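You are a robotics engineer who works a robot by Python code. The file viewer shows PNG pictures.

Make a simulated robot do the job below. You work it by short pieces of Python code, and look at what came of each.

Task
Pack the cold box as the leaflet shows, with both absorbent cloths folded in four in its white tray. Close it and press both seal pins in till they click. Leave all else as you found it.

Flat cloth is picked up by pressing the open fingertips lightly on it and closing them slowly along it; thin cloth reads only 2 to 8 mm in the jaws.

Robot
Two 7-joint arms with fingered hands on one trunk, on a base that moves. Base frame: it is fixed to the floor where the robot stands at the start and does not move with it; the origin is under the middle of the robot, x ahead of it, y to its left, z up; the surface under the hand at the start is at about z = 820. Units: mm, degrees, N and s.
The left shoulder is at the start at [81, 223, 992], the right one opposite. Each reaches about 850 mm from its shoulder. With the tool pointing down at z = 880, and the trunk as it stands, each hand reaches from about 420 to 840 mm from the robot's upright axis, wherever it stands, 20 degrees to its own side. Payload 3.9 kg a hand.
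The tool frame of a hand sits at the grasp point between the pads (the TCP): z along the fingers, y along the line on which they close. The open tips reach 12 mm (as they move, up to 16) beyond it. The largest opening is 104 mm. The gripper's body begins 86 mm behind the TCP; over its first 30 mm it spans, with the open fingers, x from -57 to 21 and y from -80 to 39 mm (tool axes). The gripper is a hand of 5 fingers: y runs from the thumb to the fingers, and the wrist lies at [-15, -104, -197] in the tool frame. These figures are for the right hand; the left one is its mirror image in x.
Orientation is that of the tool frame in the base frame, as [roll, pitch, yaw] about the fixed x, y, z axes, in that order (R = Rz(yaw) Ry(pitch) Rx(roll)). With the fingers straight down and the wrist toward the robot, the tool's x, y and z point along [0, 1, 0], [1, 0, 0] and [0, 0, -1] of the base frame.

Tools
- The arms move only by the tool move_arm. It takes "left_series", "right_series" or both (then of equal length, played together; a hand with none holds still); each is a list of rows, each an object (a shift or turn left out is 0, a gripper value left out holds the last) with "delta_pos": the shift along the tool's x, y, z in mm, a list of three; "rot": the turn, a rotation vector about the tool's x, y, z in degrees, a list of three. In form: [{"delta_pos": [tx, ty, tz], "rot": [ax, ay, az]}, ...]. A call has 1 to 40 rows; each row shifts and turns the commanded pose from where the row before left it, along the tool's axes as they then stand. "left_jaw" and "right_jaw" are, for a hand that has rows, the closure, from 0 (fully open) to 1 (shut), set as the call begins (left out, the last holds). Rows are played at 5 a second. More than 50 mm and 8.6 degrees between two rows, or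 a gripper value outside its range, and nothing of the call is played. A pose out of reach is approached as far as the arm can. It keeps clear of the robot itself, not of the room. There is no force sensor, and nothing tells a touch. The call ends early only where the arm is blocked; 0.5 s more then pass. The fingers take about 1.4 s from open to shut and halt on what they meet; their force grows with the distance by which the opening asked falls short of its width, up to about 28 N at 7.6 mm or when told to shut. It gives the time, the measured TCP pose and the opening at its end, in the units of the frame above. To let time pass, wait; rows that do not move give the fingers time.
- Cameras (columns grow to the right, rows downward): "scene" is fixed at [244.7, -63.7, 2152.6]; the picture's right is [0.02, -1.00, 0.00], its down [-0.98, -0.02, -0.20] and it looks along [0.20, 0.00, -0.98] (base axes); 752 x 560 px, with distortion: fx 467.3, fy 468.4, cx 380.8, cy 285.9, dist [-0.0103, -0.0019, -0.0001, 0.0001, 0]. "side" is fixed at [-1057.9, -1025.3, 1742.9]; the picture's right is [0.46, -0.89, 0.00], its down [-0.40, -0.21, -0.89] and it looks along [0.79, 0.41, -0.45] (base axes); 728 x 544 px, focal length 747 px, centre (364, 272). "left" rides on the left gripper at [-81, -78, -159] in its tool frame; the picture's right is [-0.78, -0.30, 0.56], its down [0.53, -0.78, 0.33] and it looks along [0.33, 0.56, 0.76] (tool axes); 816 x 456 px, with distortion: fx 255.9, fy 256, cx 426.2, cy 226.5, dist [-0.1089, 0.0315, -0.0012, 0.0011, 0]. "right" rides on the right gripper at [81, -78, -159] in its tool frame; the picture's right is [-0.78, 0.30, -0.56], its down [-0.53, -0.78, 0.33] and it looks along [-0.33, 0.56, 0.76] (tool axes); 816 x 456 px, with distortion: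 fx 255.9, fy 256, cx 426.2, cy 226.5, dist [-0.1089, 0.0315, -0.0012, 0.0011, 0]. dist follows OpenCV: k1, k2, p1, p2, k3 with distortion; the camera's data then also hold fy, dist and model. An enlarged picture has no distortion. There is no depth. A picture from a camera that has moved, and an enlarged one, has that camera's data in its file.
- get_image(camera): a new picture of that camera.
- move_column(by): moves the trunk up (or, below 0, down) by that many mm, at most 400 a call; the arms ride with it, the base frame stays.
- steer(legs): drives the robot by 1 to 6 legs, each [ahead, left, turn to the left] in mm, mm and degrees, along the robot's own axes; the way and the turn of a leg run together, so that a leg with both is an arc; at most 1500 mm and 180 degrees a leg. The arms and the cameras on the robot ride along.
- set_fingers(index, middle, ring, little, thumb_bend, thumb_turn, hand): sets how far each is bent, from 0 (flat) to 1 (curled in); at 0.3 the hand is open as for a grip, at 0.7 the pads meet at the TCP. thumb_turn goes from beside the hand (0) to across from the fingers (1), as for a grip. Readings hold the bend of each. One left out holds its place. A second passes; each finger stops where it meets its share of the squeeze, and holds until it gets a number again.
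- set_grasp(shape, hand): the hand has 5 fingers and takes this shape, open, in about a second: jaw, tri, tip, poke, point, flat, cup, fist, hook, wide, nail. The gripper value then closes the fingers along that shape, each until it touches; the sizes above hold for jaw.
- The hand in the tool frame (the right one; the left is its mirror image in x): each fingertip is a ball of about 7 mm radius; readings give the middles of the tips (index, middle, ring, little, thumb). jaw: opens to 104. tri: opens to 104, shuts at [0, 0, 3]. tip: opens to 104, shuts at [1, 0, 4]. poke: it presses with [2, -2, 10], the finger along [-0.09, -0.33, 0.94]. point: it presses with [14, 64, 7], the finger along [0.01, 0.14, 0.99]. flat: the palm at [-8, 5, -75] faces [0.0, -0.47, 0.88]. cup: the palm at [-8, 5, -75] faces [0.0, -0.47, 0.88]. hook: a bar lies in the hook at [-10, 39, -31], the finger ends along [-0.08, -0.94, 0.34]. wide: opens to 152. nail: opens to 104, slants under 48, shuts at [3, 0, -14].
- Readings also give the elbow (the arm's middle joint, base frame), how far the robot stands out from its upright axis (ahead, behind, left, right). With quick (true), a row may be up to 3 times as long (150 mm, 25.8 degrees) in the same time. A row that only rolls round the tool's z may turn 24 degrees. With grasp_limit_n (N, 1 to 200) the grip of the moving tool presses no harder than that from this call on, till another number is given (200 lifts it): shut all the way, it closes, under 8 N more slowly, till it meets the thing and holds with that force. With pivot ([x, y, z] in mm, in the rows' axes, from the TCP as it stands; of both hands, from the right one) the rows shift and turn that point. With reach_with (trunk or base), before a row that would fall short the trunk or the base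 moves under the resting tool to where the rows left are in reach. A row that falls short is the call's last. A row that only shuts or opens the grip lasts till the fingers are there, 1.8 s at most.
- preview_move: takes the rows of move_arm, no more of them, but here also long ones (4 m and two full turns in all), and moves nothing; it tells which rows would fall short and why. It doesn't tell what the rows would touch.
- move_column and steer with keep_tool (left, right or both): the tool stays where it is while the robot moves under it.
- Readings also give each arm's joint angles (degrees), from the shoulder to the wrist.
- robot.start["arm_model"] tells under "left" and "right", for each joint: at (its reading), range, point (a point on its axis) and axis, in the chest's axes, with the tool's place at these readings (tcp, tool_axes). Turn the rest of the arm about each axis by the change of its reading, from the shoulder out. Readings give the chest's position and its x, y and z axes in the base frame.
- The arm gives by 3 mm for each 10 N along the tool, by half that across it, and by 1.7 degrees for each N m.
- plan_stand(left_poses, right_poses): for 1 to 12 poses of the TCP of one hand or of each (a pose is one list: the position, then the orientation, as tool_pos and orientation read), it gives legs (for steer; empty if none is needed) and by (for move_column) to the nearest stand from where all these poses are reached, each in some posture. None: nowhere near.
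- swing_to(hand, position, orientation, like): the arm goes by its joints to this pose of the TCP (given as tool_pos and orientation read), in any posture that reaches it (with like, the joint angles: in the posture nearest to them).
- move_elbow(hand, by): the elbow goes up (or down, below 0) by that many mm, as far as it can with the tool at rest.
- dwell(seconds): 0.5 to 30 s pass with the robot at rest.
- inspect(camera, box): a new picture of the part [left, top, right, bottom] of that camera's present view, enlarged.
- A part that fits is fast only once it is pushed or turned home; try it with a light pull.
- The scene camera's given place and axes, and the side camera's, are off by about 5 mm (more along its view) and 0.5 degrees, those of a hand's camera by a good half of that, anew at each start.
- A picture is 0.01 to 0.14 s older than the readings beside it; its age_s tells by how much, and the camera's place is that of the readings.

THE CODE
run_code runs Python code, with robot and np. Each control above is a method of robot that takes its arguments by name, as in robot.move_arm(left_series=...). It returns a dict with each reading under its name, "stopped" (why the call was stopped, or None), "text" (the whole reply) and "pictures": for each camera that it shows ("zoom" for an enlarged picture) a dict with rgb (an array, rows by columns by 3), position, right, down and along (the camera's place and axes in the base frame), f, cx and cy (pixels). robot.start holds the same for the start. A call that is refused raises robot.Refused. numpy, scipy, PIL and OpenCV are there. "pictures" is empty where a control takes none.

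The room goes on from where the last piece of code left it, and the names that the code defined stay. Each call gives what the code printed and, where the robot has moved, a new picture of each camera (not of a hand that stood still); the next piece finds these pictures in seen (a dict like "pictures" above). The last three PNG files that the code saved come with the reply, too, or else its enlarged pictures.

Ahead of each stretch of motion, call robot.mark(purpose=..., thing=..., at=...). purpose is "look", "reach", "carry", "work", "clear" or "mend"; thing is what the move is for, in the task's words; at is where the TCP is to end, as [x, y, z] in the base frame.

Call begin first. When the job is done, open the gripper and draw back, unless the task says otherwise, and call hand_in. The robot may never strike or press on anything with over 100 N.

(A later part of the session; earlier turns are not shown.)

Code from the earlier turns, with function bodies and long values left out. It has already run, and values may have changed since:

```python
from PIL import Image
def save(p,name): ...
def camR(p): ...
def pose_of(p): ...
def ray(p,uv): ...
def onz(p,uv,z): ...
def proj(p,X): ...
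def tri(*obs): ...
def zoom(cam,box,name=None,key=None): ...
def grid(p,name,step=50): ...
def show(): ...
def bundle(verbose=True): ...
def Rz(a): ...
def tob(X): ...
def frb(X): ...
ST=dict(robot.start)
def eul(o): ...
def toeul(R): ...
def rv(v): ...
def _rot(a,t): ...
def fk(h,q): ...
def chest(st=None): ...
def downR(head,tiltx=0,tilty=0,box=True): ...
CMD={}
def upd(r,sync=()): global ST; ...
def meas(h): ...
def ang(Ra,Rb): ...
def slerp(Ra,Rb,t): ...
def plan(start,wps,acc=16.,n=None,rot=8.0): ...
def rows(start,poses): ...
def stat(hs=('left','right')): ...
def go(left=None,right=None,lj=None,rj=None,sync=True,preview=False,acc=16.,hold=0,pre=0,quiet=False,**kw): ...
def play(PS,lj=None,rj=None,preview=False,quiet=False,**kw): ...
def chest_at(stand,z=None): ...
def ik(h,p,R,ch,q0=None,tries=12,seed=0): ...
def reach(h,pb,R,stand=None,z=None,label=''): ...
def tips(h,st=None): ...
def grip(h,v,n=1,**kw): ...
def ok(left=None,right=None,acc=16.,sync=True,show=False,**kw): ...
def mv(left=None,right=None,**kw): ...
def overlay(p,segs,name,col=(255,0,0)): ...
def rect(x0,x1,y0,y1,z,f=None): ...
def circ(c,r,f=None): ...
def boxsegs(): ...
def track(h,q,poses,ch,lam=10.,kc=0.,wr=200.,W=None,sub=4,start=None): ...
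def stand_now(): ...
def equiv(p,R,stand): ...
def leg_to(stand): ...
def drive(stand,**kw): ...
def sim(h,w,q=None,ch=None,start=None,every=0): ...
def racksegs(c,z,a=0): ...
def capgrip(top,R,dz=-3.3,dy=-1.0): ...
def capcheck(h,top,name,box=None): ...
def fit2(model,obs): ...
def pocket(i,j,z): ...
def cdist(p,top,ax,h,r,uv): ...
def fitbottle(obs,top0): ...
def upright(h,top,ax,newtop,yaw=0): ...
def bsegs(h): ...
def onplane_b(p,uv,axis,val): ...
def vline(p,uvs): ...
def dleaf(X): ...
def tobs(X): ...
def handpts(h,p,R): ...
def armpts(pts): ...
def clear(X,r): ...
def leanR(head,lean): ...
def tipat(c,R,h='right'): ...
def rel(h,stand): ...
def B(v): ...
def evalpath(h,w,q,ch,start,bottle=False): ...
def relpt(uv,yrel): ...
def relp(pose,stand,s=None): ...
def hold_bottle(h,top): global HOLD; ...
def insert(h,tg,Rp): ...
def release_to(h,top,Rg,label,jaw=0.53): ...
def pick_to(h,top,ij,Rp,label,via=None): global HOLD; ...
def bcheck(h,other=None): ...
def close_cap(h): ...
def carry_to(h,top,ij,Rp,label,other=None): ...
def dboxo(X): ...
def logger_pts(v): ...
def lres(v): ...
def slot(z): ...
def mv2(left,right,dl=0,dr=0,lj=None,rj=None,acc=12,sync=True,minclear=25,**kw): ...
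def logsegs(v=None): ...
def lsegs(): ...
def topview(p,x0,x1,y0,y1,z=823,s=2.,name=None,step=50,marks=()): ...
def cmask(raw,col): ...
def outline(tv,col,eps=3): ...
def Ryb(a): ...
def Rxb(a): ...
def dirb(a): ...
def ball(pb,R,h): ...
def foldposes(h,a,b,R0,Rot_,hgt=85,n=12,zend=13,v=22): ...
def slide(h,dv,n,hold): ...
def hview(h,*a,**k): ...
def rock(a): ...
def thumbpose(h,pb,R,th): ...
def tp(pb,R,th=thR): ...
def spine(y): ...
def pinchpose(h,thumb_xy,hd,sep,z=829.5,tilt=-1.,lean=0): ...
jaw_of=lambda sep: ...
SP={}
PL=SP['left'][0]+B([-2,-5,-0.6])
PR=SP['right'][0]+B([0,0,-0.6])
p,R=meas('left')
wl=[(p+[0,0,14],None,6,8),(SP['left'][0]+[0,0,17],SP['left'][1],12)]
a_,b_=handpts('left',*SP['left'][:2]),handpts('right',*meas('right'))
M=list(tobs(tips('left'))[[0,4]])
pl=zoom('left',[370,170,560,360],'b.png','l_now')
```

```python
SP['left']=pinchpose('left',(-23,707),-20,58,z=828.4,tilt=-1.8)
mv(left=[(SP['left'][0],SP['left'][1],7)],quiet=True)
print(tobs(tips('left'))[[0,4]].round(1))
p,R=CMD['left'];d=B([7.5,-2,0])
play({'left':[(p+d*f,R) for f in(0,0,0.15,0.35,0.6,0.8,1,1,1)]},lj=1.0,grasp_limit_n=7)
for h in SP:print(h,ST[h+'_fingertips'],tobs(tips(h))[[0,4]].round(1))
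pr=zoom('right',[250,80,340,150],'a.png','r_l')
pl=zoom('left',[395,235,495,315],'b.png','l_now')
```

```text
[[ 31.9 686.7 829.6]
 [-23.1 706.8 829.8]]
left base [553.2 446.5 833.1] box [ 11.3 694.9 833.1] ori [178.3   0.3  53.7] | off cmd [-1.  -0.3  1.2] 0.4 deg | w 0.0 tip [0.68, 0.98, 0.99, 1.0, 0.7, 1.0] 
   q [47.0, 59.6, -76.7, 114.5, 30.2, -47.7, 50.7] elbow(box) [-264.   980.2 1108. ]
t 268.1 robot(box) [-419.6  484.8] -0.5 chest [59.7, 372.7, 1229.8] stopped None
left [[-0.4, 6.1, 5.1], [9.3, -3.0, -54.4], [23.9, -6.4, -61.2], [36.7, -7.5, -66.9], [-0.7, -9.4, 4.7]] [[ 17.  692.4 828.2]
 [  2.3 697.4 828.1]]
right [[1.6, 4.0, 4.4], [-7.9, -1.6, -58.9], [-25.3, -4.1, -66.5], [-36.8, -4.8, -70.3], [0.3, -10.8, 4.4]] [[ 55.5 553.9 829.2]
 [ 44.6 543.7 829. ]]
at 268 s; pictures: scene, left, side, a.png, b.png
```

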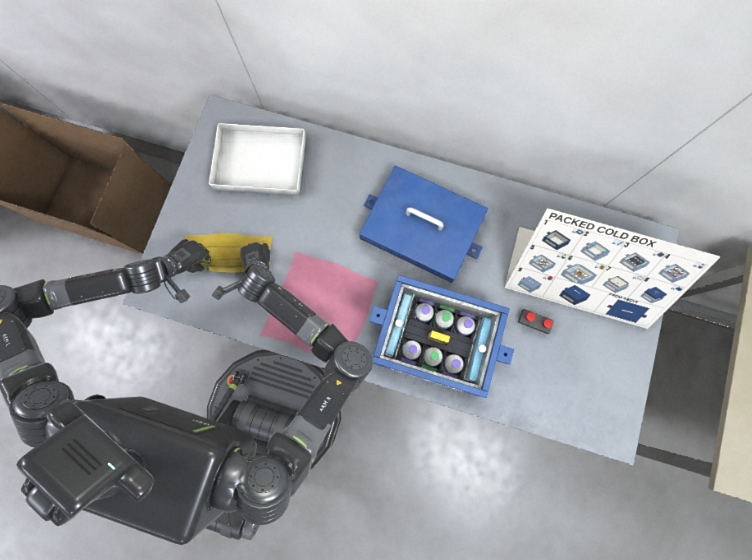

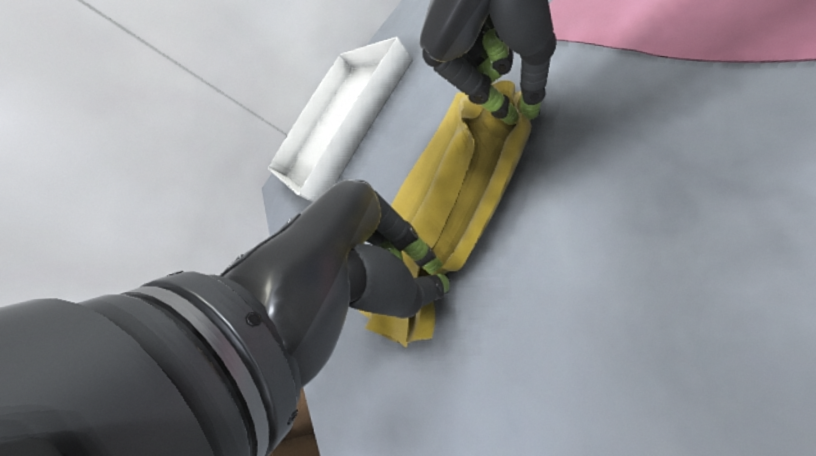

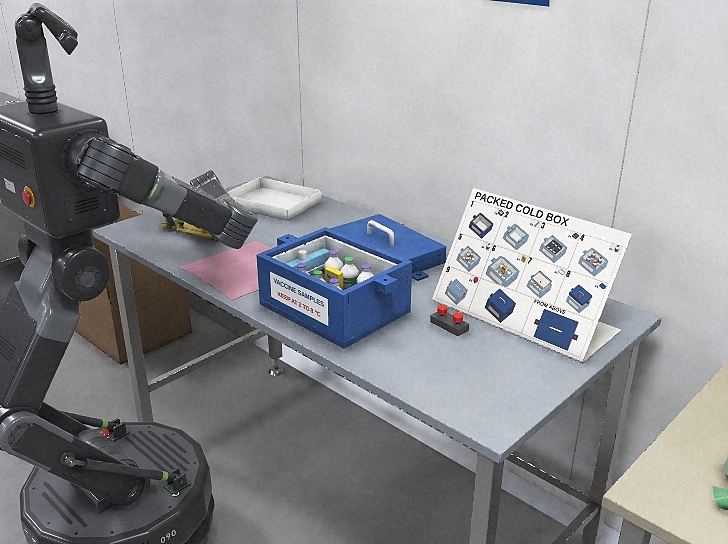

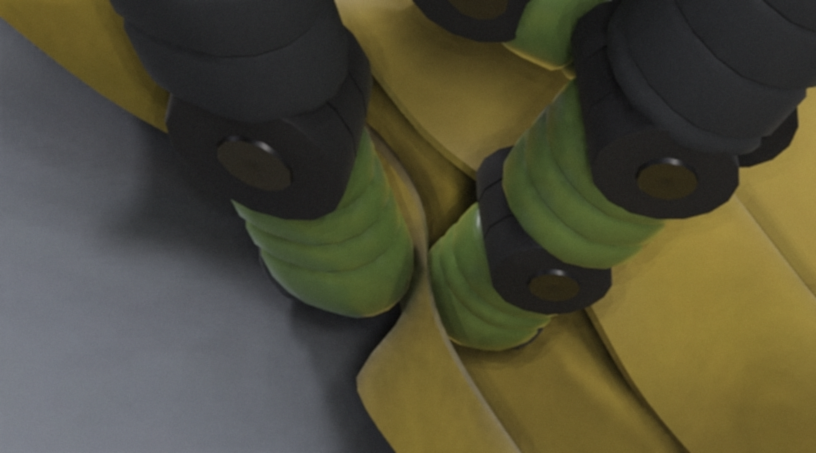

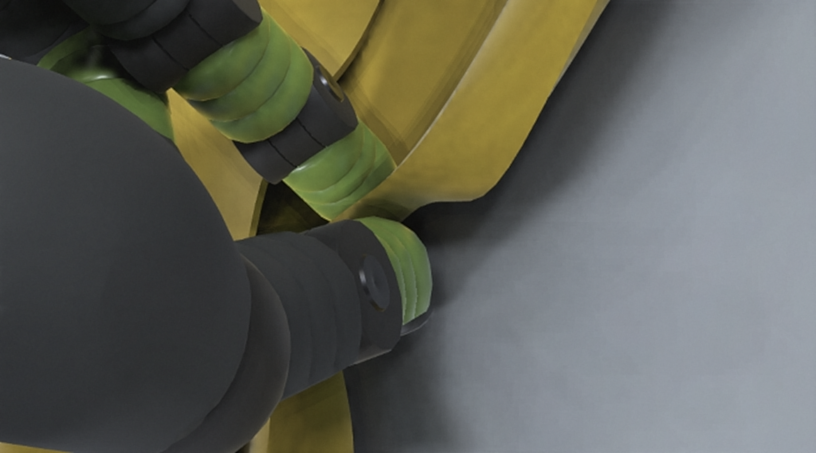

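```python
def pc(h): return tobs(tips(h))[[0,4]].mean(0)
def pose_at(h,pb,R): 
    ft=np.array(ST[h+'_fingertips']);return frb(pb)-R@((ft[0]+ft[4])/2)
A={h:pc(h) for h in SP};print(A,np.linalg.norm(A['left']-A['right']))
RU={h:Rz(-14)@meas(h)[1] for h in SP}
UP={'left':np.array([80,716,952.]),'right':np.array([80,562,952.])}
W={}
for h in SP:
    R=meas(h)[1]
    W[h]=[(pose_at(h,A[h]+(UP[h]-A[h])*[0.12,0.12,0.45],R),slerp(R,RU[h],0.15),18,30),(pose_at(h,UP[h],RU[h]),RU[h],22)]
robot.mark(purpose='mend',thing='yellow absorbent cloth (hang it to open the flap)',at=[float(x) for x in W['right'][-1][0]])
mv(left=W['left'],right=W['right'],acc=8,hold=2)
for h in SP:print(h,ST[h+'_fingertips'])
ps=zoom('side',[140,165,260,260],'c.png','sf2')
```

```text
{'left': array([  9.6, 694.9, 828.2]), 'right': array([ 50. , 548.8, 829.1])} 151.5990721875408
left base [626.9 447.3 955.7] box [ 81.8 716.2 955.7] ori [178.1   0.1  40. ] | off cmd [ 0.4  0.4 -1.2] 0.4 deg | w 0.0 tip [0.68, 1.0, 1.0, 1.0, 0.7, 1.0] 
   q [66.8, 60.7, -74.1, 105.4, 69.7, -50.0, 12.9] elbow(box) [-234.8  983.4 1165. ]
right base [585.5 298.4 955.8] box [ 83.4 561.6 955.8] ori [179.2  -0.4  97.9] | off cmd [-0.2 -0.8 -0.6] 0.3 deg | w 0.0 tip [0.69, 1.0, 1.0, 1.0, 0.7, 1.0] 
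   q [63.2, 9.6, -69.8, 91.5, 34.5, -78.5, 48.6] elbow(box) [-111.9  223.7 1087. ]
t 270.7 robot(box) [-419.6  484.8] -0.5 chest [60.9, 372.8, 1230.8] stopped None
left [[-0.4, 6.1, 5.1], [8.5, -2.5, -58.1], [25.9, -4.5, -66.2], [37.3, -5.6, -70.4], [-0.7, -9.4, 4.7]]
right [[1.6, 4.0, 4.4], [-7.9, -1.6, -58.9], [-25.3, -4.1, -66.5], [-36.8, -4.8, -70.3], [0.3, -10.8, 4.4]]
at 271 s; pictures: scene, right, left, side, c.png
```

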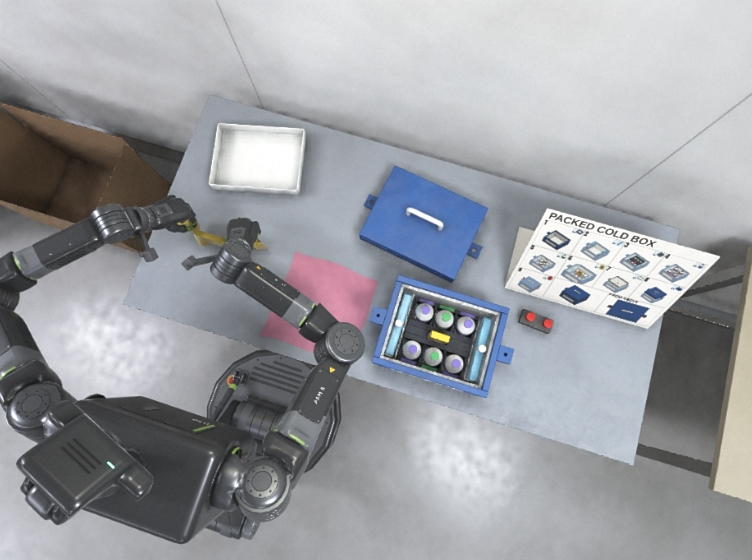

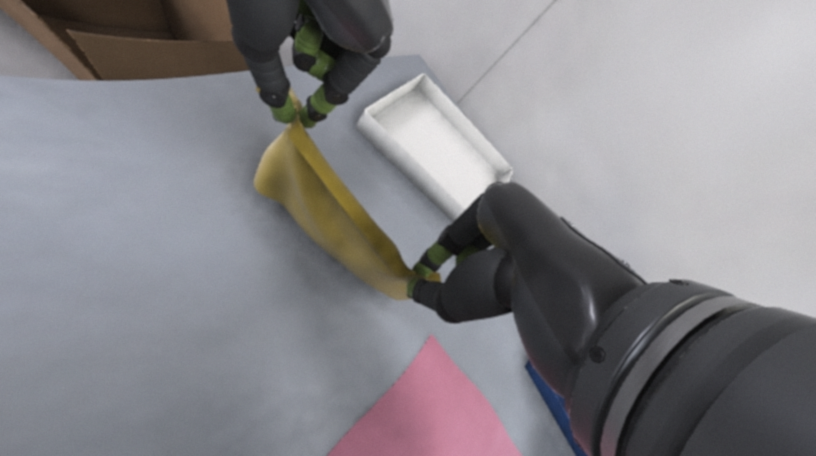

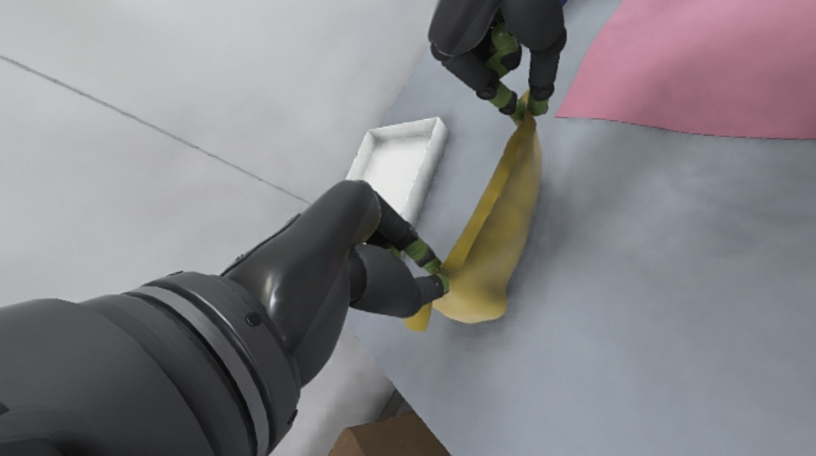

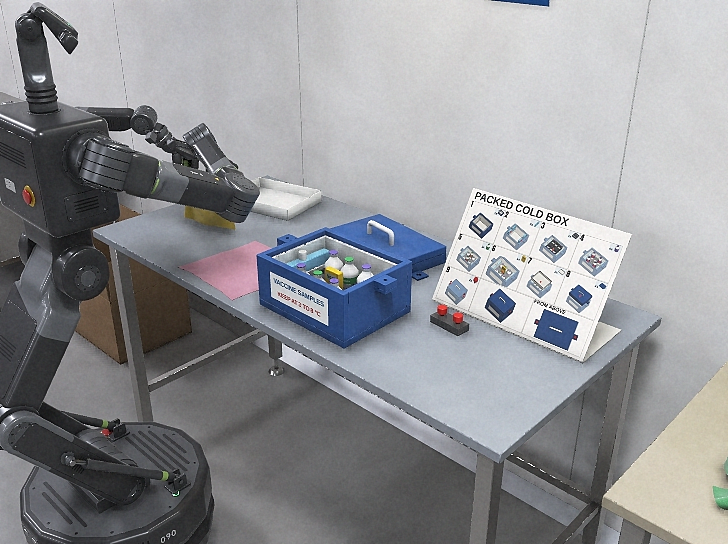

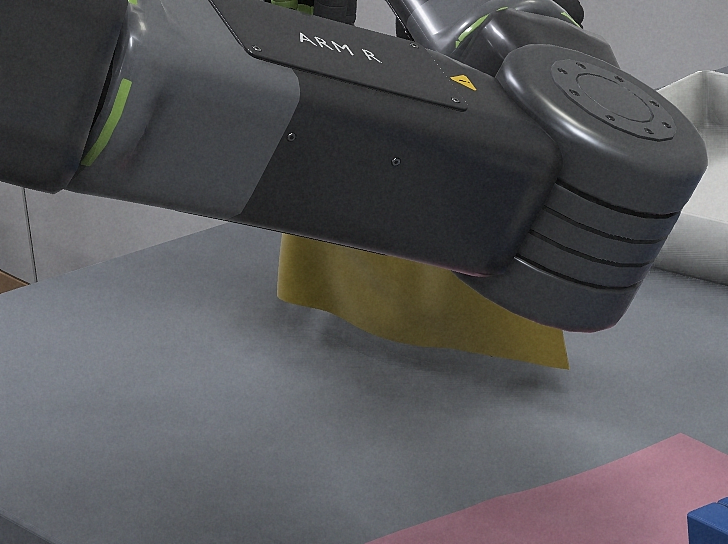

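```python
p_=zoom('scene',[165,195,290,285],'a.png','s_now')
pl=zoom('left',[390,80,600,345],'b.png','l_now')
pr=zoom('right',[230,70,460,320],'c.png','r_now')
```

```text
at 272 s; pictures: a.png, b.png, c.png
```

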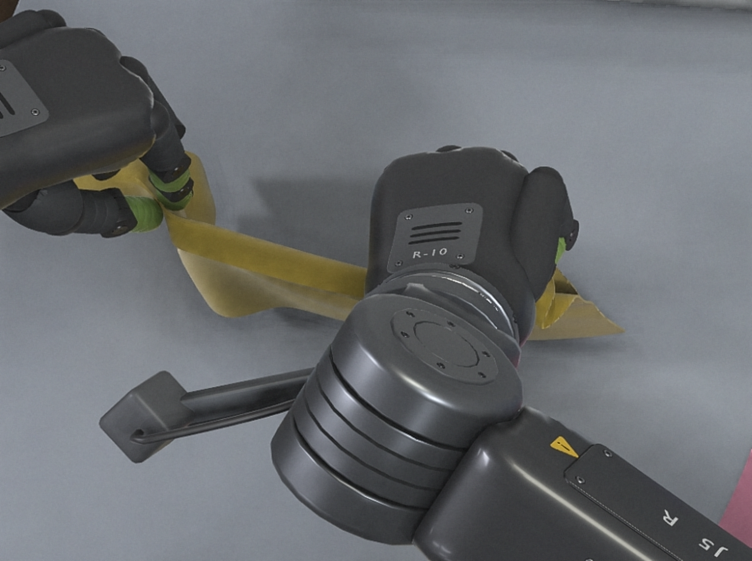

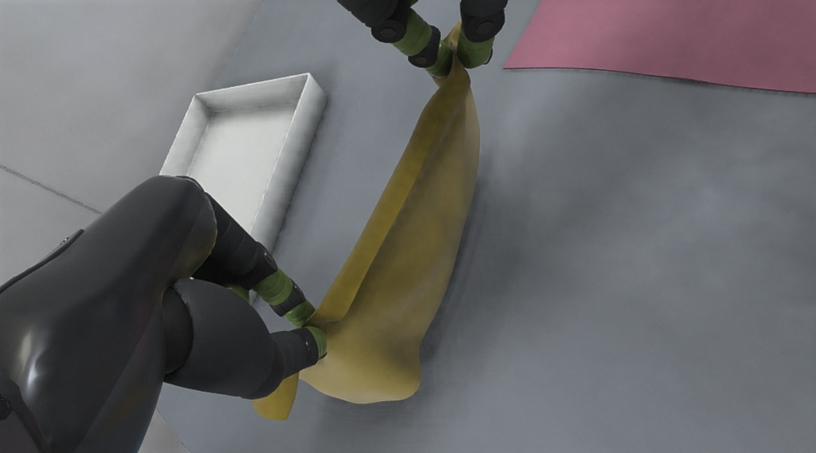

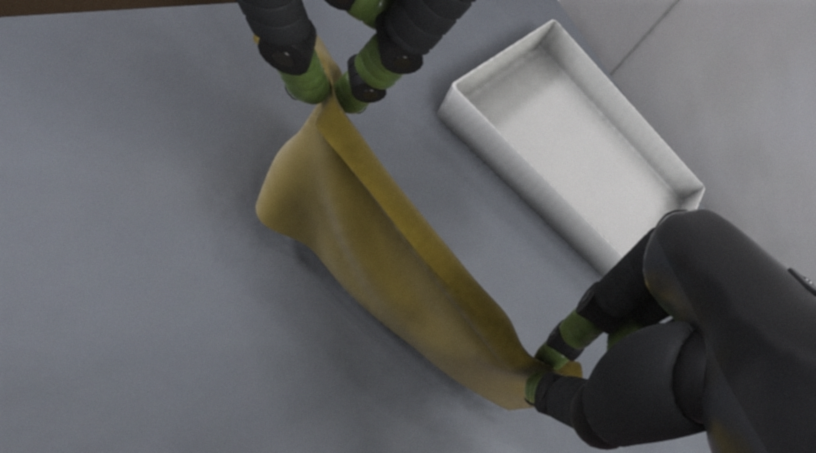

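```python
p_=zoom('scene',[245,228,280,256],'a.png','s_now')
```

```text
at 272 s; pictures: a.png
```

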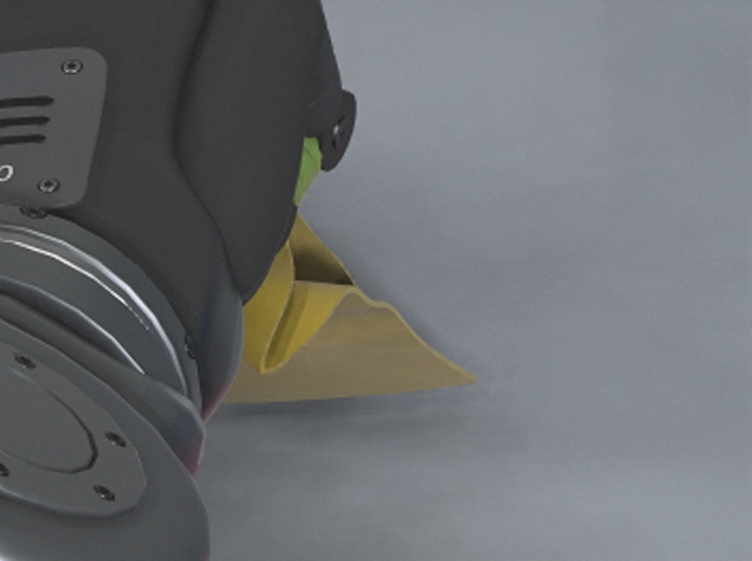

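```python
def both(mid,dh=0,v=20,bl=25,half=77):
    o={}
    for h,s in(('left',1),('right',-1)):
        R=Rz(dh)@RU[h];o[h]=(pose_at(h,np.array(mid,float)+[0,s*half,0],R),R,v,bl)
    return o
PW=[both((85,700,952),6,25),both((58,672,922),12,16),both((10,645,886),12,16)]
robot.mark(purpose='carry',thing='yellow absorbent cloth (lay it down folded)',at=[float(x) for x in PW[-1]['right'][0]])
mv2([w['left'] for w in PW],[w['right'] for w in PW],acc=8,minclear=15)
pl=zoom('left',[330,60,600,360],'b.png','l_now')
pr=zoom('right',[230,60,520,360],'c.png','r_now')
p_=zoom('scene',[155,200,300,310],'a.png','s_now')
```

```text
rows 12 hand-hand clearance 30
left base [560.3 472.8 890.7] box [ 10.8 722.2 890.7] ori [178.5   0.2  51.5] | off cmd [-0.7  0.4 -0.2] 0.3 deg | w 0.0 tip [0.68, 1.0, 1.0, 1.0, 0.7, 1.0] 
   q [55.6, 67.3, -77.6, 119.3, 43.2, -47.6, 42.7] elbow(box) [-278.7 1002.  1151. ]
right base [520.2 325.2 889.7] box [ 13.3 569.2 889.7] ori [179.4   0.1 109.8] | off cmd [ 0.   0.  -0.7] 0.2 deg | w 0.0 tip [0.69, 1.0, 1.0, 1.0, 0.7, 1.0] 
   q [55.4, 13.7, -76.0, 100.4, 30.7, -72.0, 45.2] elbow(box) [-137.8  201.6 1048. ]
t 275.1 robot(box) [-419.6  484.8] -0.5 chest [60.4, 373.0, 1229.6] stopped None
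at 275 s; pictures: scene, right, left, side, b.png, c.png, a.png
```

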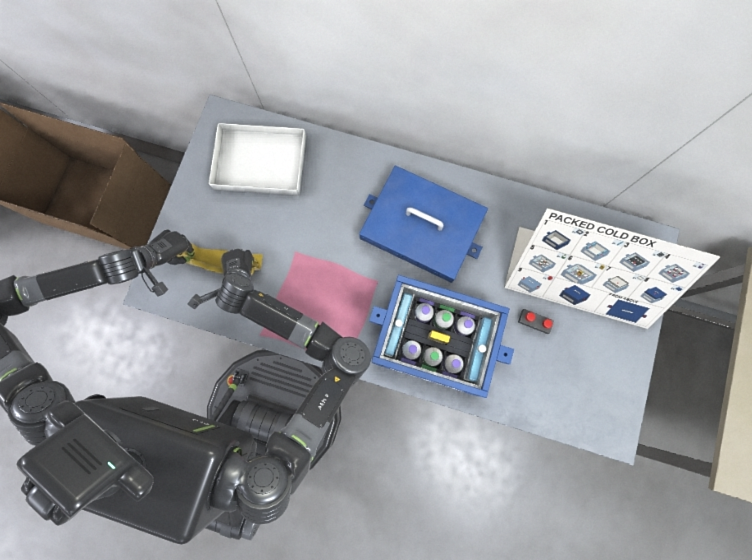

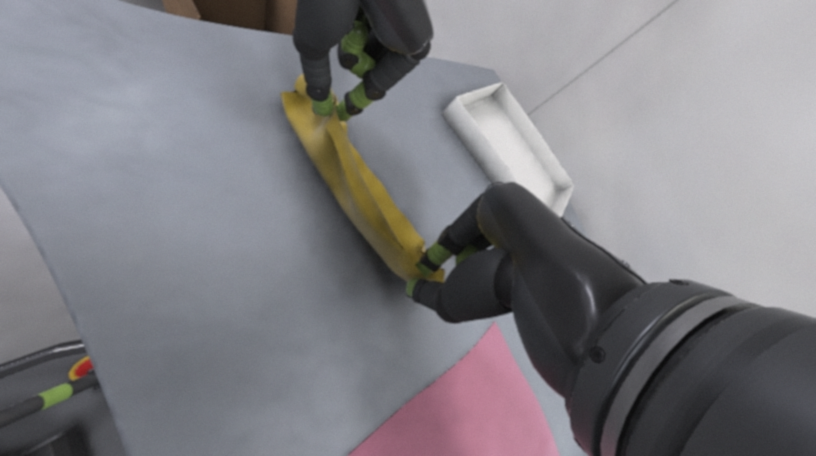

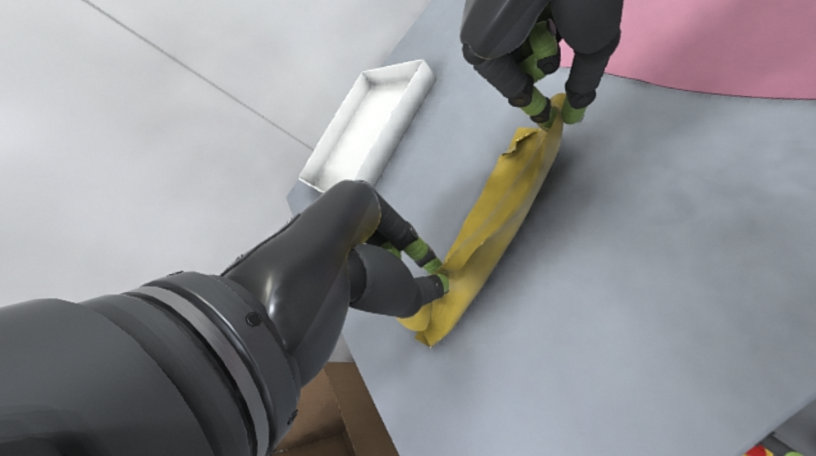

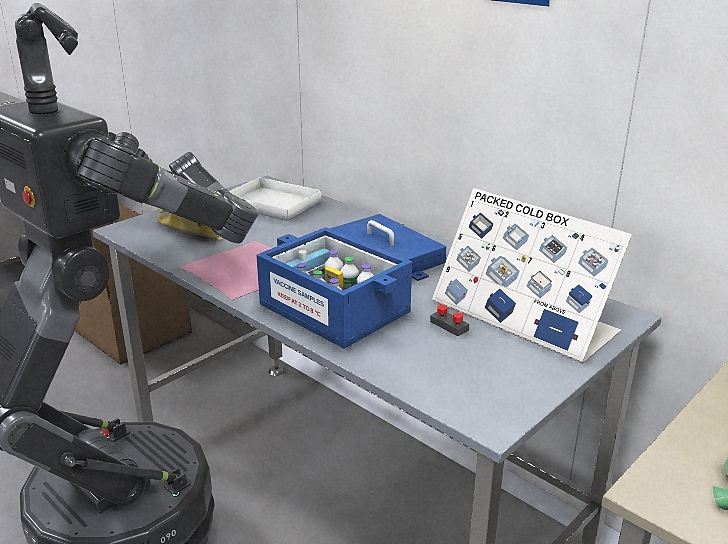

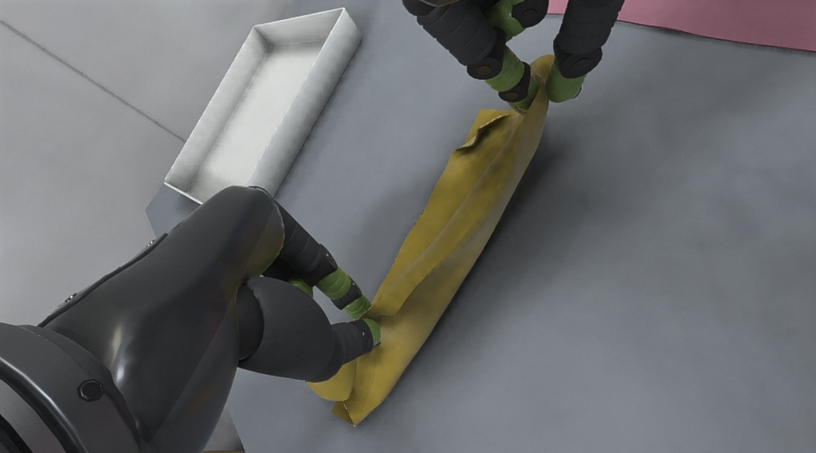

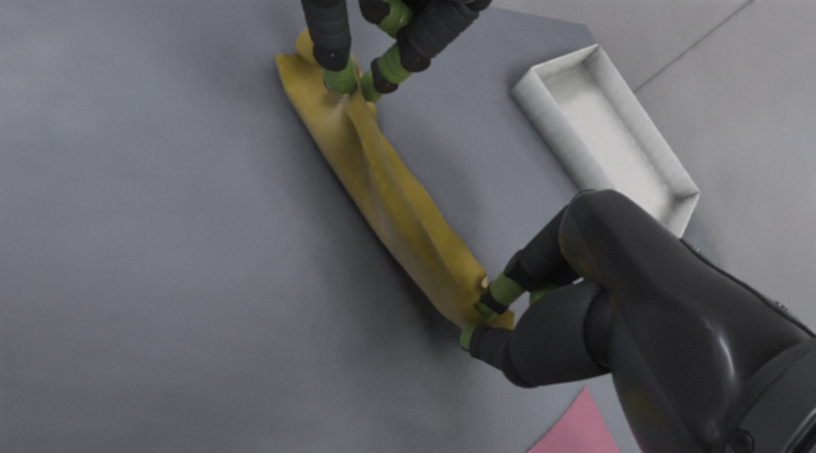

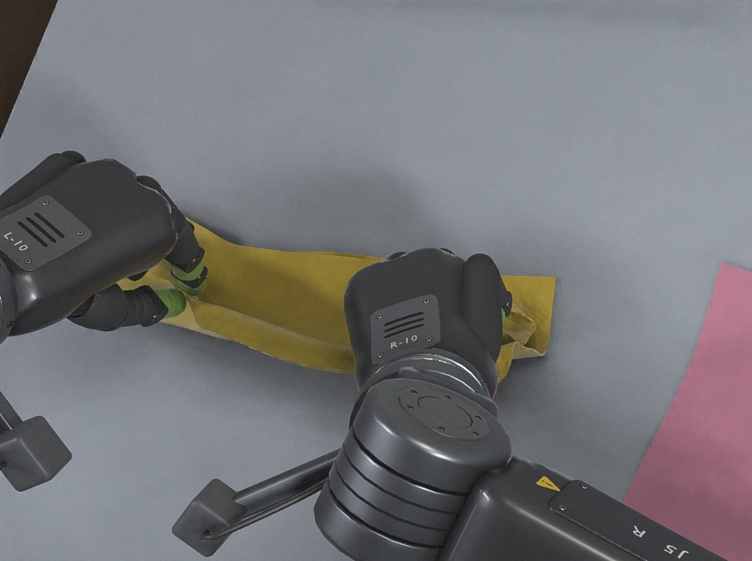

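```python
pl=zoom('left',[485,105,565,175],'a.png','l_now')
p_=zoom('scene',[243,248,275,276],'b.png','s_now')
pl2=zoom('left',[385,290,475,360],'c.png','l_now2')
```

```text
at 275 s; pictures: a.png, b.png, c.png
```

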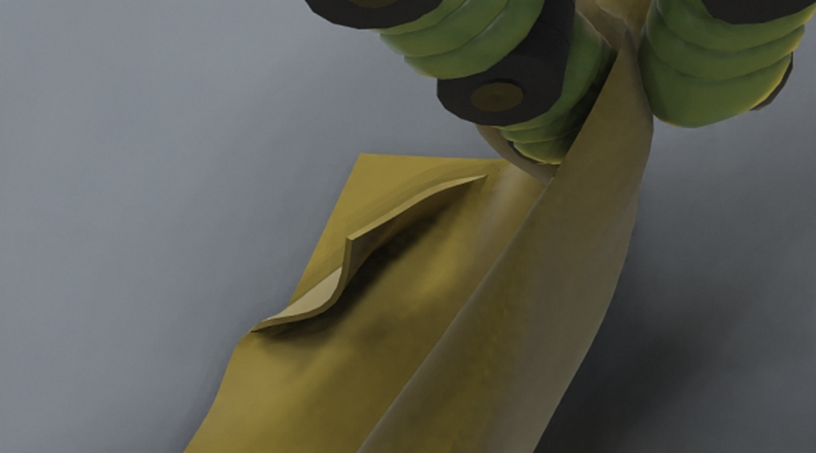

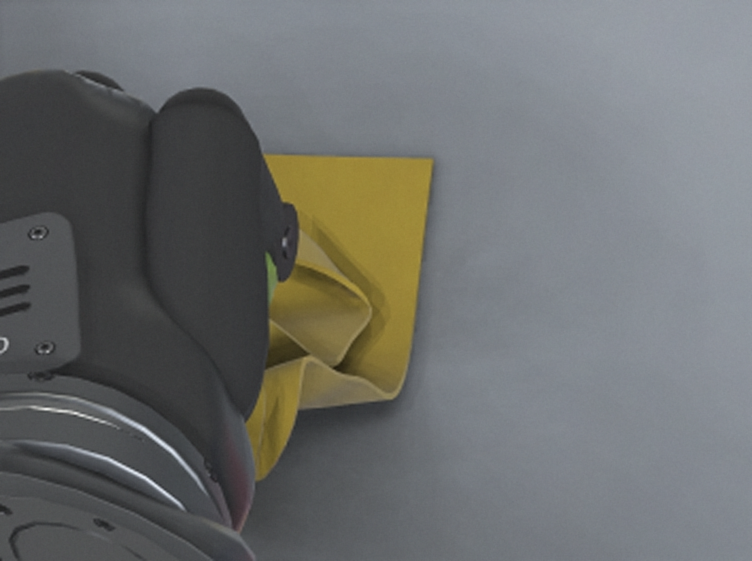

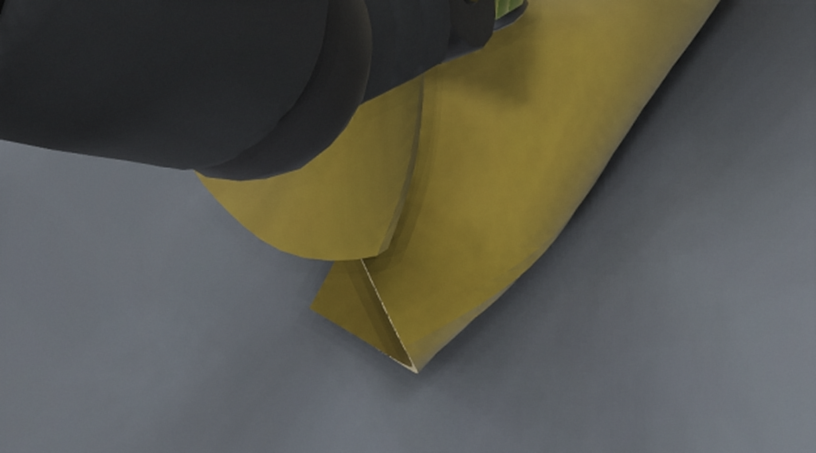

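```python
PW=[both((-35,640,858),12,14),both((-72,640,837),12,10)]
mv2([w['left'] for w in PW],[w['right'] for w in PW],acc=8,minclear=15,quiet=True)
W={}
for h,s in(('left',1),('right',-1)):
    p,R=CMD[h];W[h]=[(p+B([-4,0,5]),None,2.5,3),(p+B([-8,10*s,75]),None,25)]
robot.mark(purpose='clear',thing='yellow absorbent cloth',at=[float(x) for x in W['right'][-1][0]])
mv(left=W['left'],right=W['right'],lj=0.6,rj=0.6,grasp_limit_n=12,sync=False)
pl=zoom('left',[280,20,620,380],None,'l_now')
pr=zoom('right',[210,20,560,380],None,'r_now')
p_=zoom('scene',[155,200,300,310],None,'s_now')
ps=zoom('side',[125,190,245,270],'a.png','sf2')
t1=topview(p_,-130,110,480,820,z=825,s=2.2,name='t1.png',step=25)
t2=topview(pl,-130,110,480,820,z=825,s=2.2,name='t2.png',step=25)
t3=topview(pr,-130,110,480,820,z=825,s=2.2,name='t3.png',step=25)
Image.fromarray(np.vstack([np.array(Image.open('t%d.png'%i)) for i in(1,2,3)])).save('c.png')
Image.open('a.png').save('a.png');save(pl,'b.png');Image.open('c.png').save('c.png')
```

```text
rows 10 hand-hand clearance 35
left base [476.7 501.7 917.5] box [-77.6 726.7 917.5] ori [178.1   0.6  51.6] | off cmd [ 0.7 -0.5  0.6] 0.4 deg | w 43.1 tip [0.53, 0.93, 0.95, 0.96, 0.54, 1.0] 
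   q [48.5, 79.9, -74.4, 137.5, 36.2, -49.1, 51.2] elbow(box) [-339.  1027.2 1183. ]
right base [430.  335.9 916.6] box [-76.4 554.5 916.6] ori [179.3  -0.3 109.8] | off cmd [0.4 0.2 0.2] 0.2 deg | w 40.7 tip [0.53, 0.93, 0.95, 0.96, 0.54, 1.0] 
   q [51.9, 16.8, -77.3, 120.0, 26.0, -85.1, 54.1] elbow(box) [-152.7  184.8 1034. ]
t 279.8 robot(box) [-419.6  484.8] -0.5 chest [59.4, 373.2, 1229.8] stopped None
at 280 s; pictures: scene, right, left, side, a.png, b.png, c.png
```

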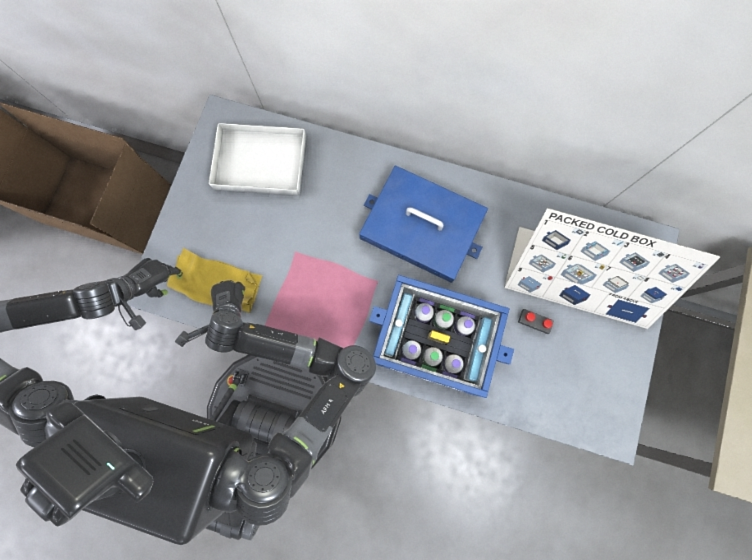

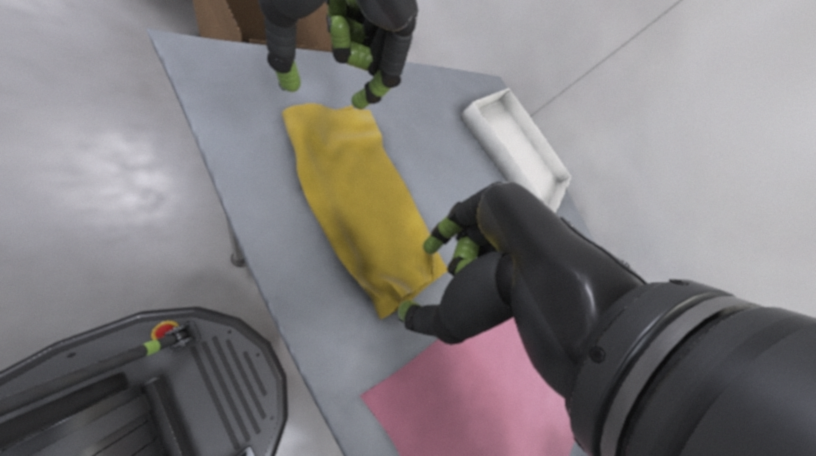

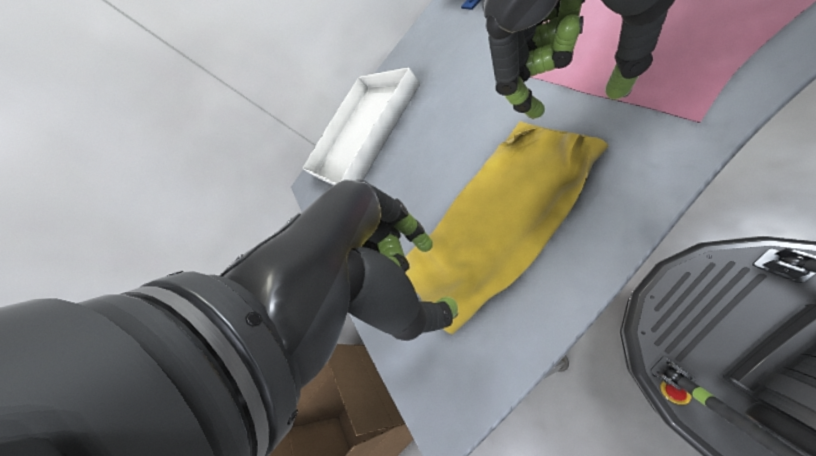

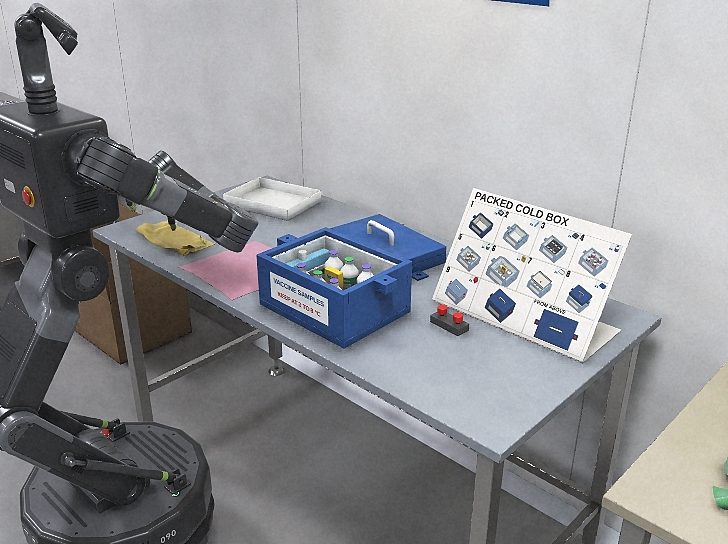

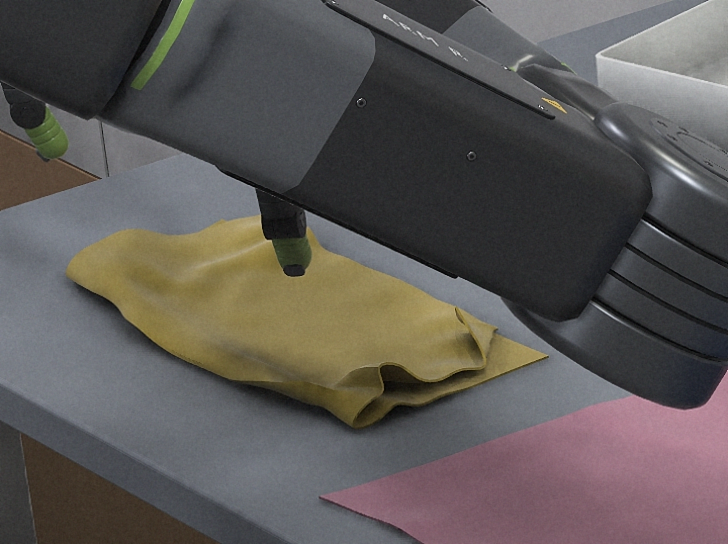

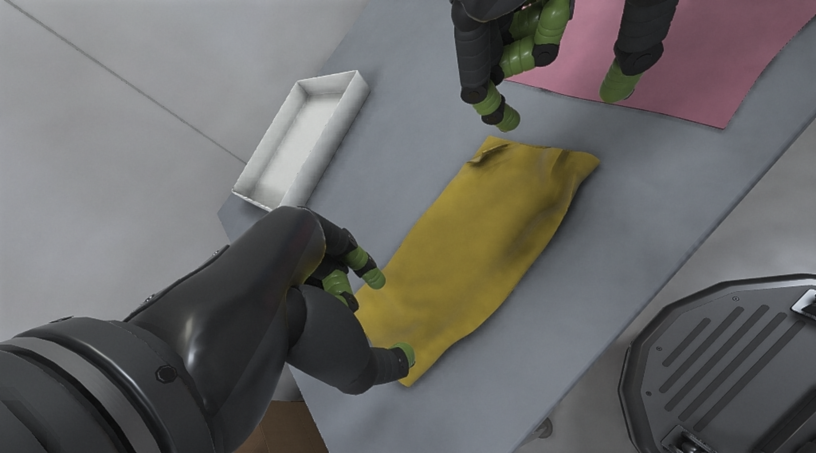

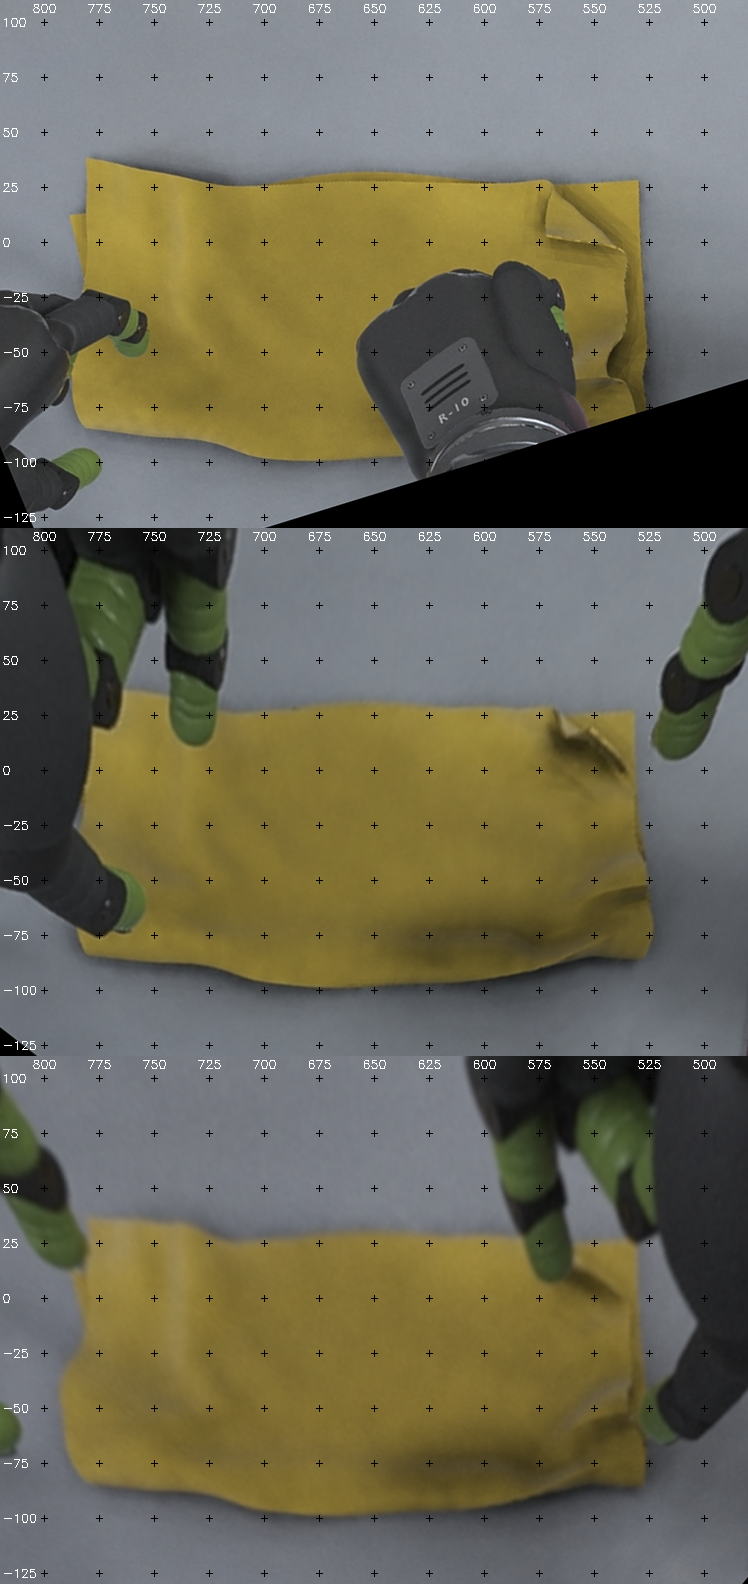

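```python
for h in SP:print(h,ST[h+'_fingertips'][0],ST[h+'_fingertips'][4])
ixR=np.array(ST['right_fingertips'][0]);RI=downR(36,12,0)
def ip(pb,R=RI): return frb(pb)-R@ixR
RL=downR(-30,-1.5,0);pin=ball([-30,705,829.6],RL,'left')
wl=[(pin+[0,0,25],RL,25,15),(pin,None,8)]
wr=[(ip((-17,579,858)),RI,25,12),(ip((-16,578,830.0)),None,8,2),(ip((24,541,829.8)),None,8,4),(ip((34,532,850)),None,14,8),(ip((30,520,885)),None,22)]
robot.mark(purpose='mend',thing='yellow absorbent cloth (turned-up corner)',at=[float(x) for x in wr[2][0]])
mv2(wl,wr,dr=1,acc=10,minclear=12)
p_=zoom('scene',[155,200,300,310],None,'s_now')
pl=zoom('left',[400,30,620,220],'b.png','l_now')
pr=zoom('right',[280,160,480,340],'c.png','r_now')
```

```text
left [-0.2, 28.1, 4.1] [-0.1, -29.0, 3.7]
right [-0.1, 28.0, 4.2] [0.6, -28.9, 3.9]
rows 20 hand-hand clearance 24
left base [516.9 467.4 834.2] box [-29.4 704.9 834.2] ori [178.9  -0.2  44.3] | off cmd [ 0.  -0.4  1.1] 0.6 deg | w 40.7 tip [0.53, 0.93, 0.95, 0.96, 0.57, 1.0] 
   q [46.5, 66.2, -79.6, 119.3, 33.7, -41.0, 41.7] elbow(box) [-288.3  999.2 1129. ]
right base [499.  264.1 895.4] box [  9.9 504.7 895.4] ori [-168.1    0.4  109.9] | off cmd [ 1.4 -0.2  0.5] 0.4 deg | w 40.7 tip [0.53, 0.93, 0.95, 0.96, 0.54, 1.0] 
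   q [58.1, 18.5, -72.3, 99.9, 45.0, -80.4, 37.3] elbow(box) [-135.1  174.3 1066. ]
t 284.4 robot(box) [-419.6  484.8] -0.5 chest [59.6, 372.7, 1230.6] stopped None
at 284 s; pictures: scene, right, left, side, b.png, c.png
```

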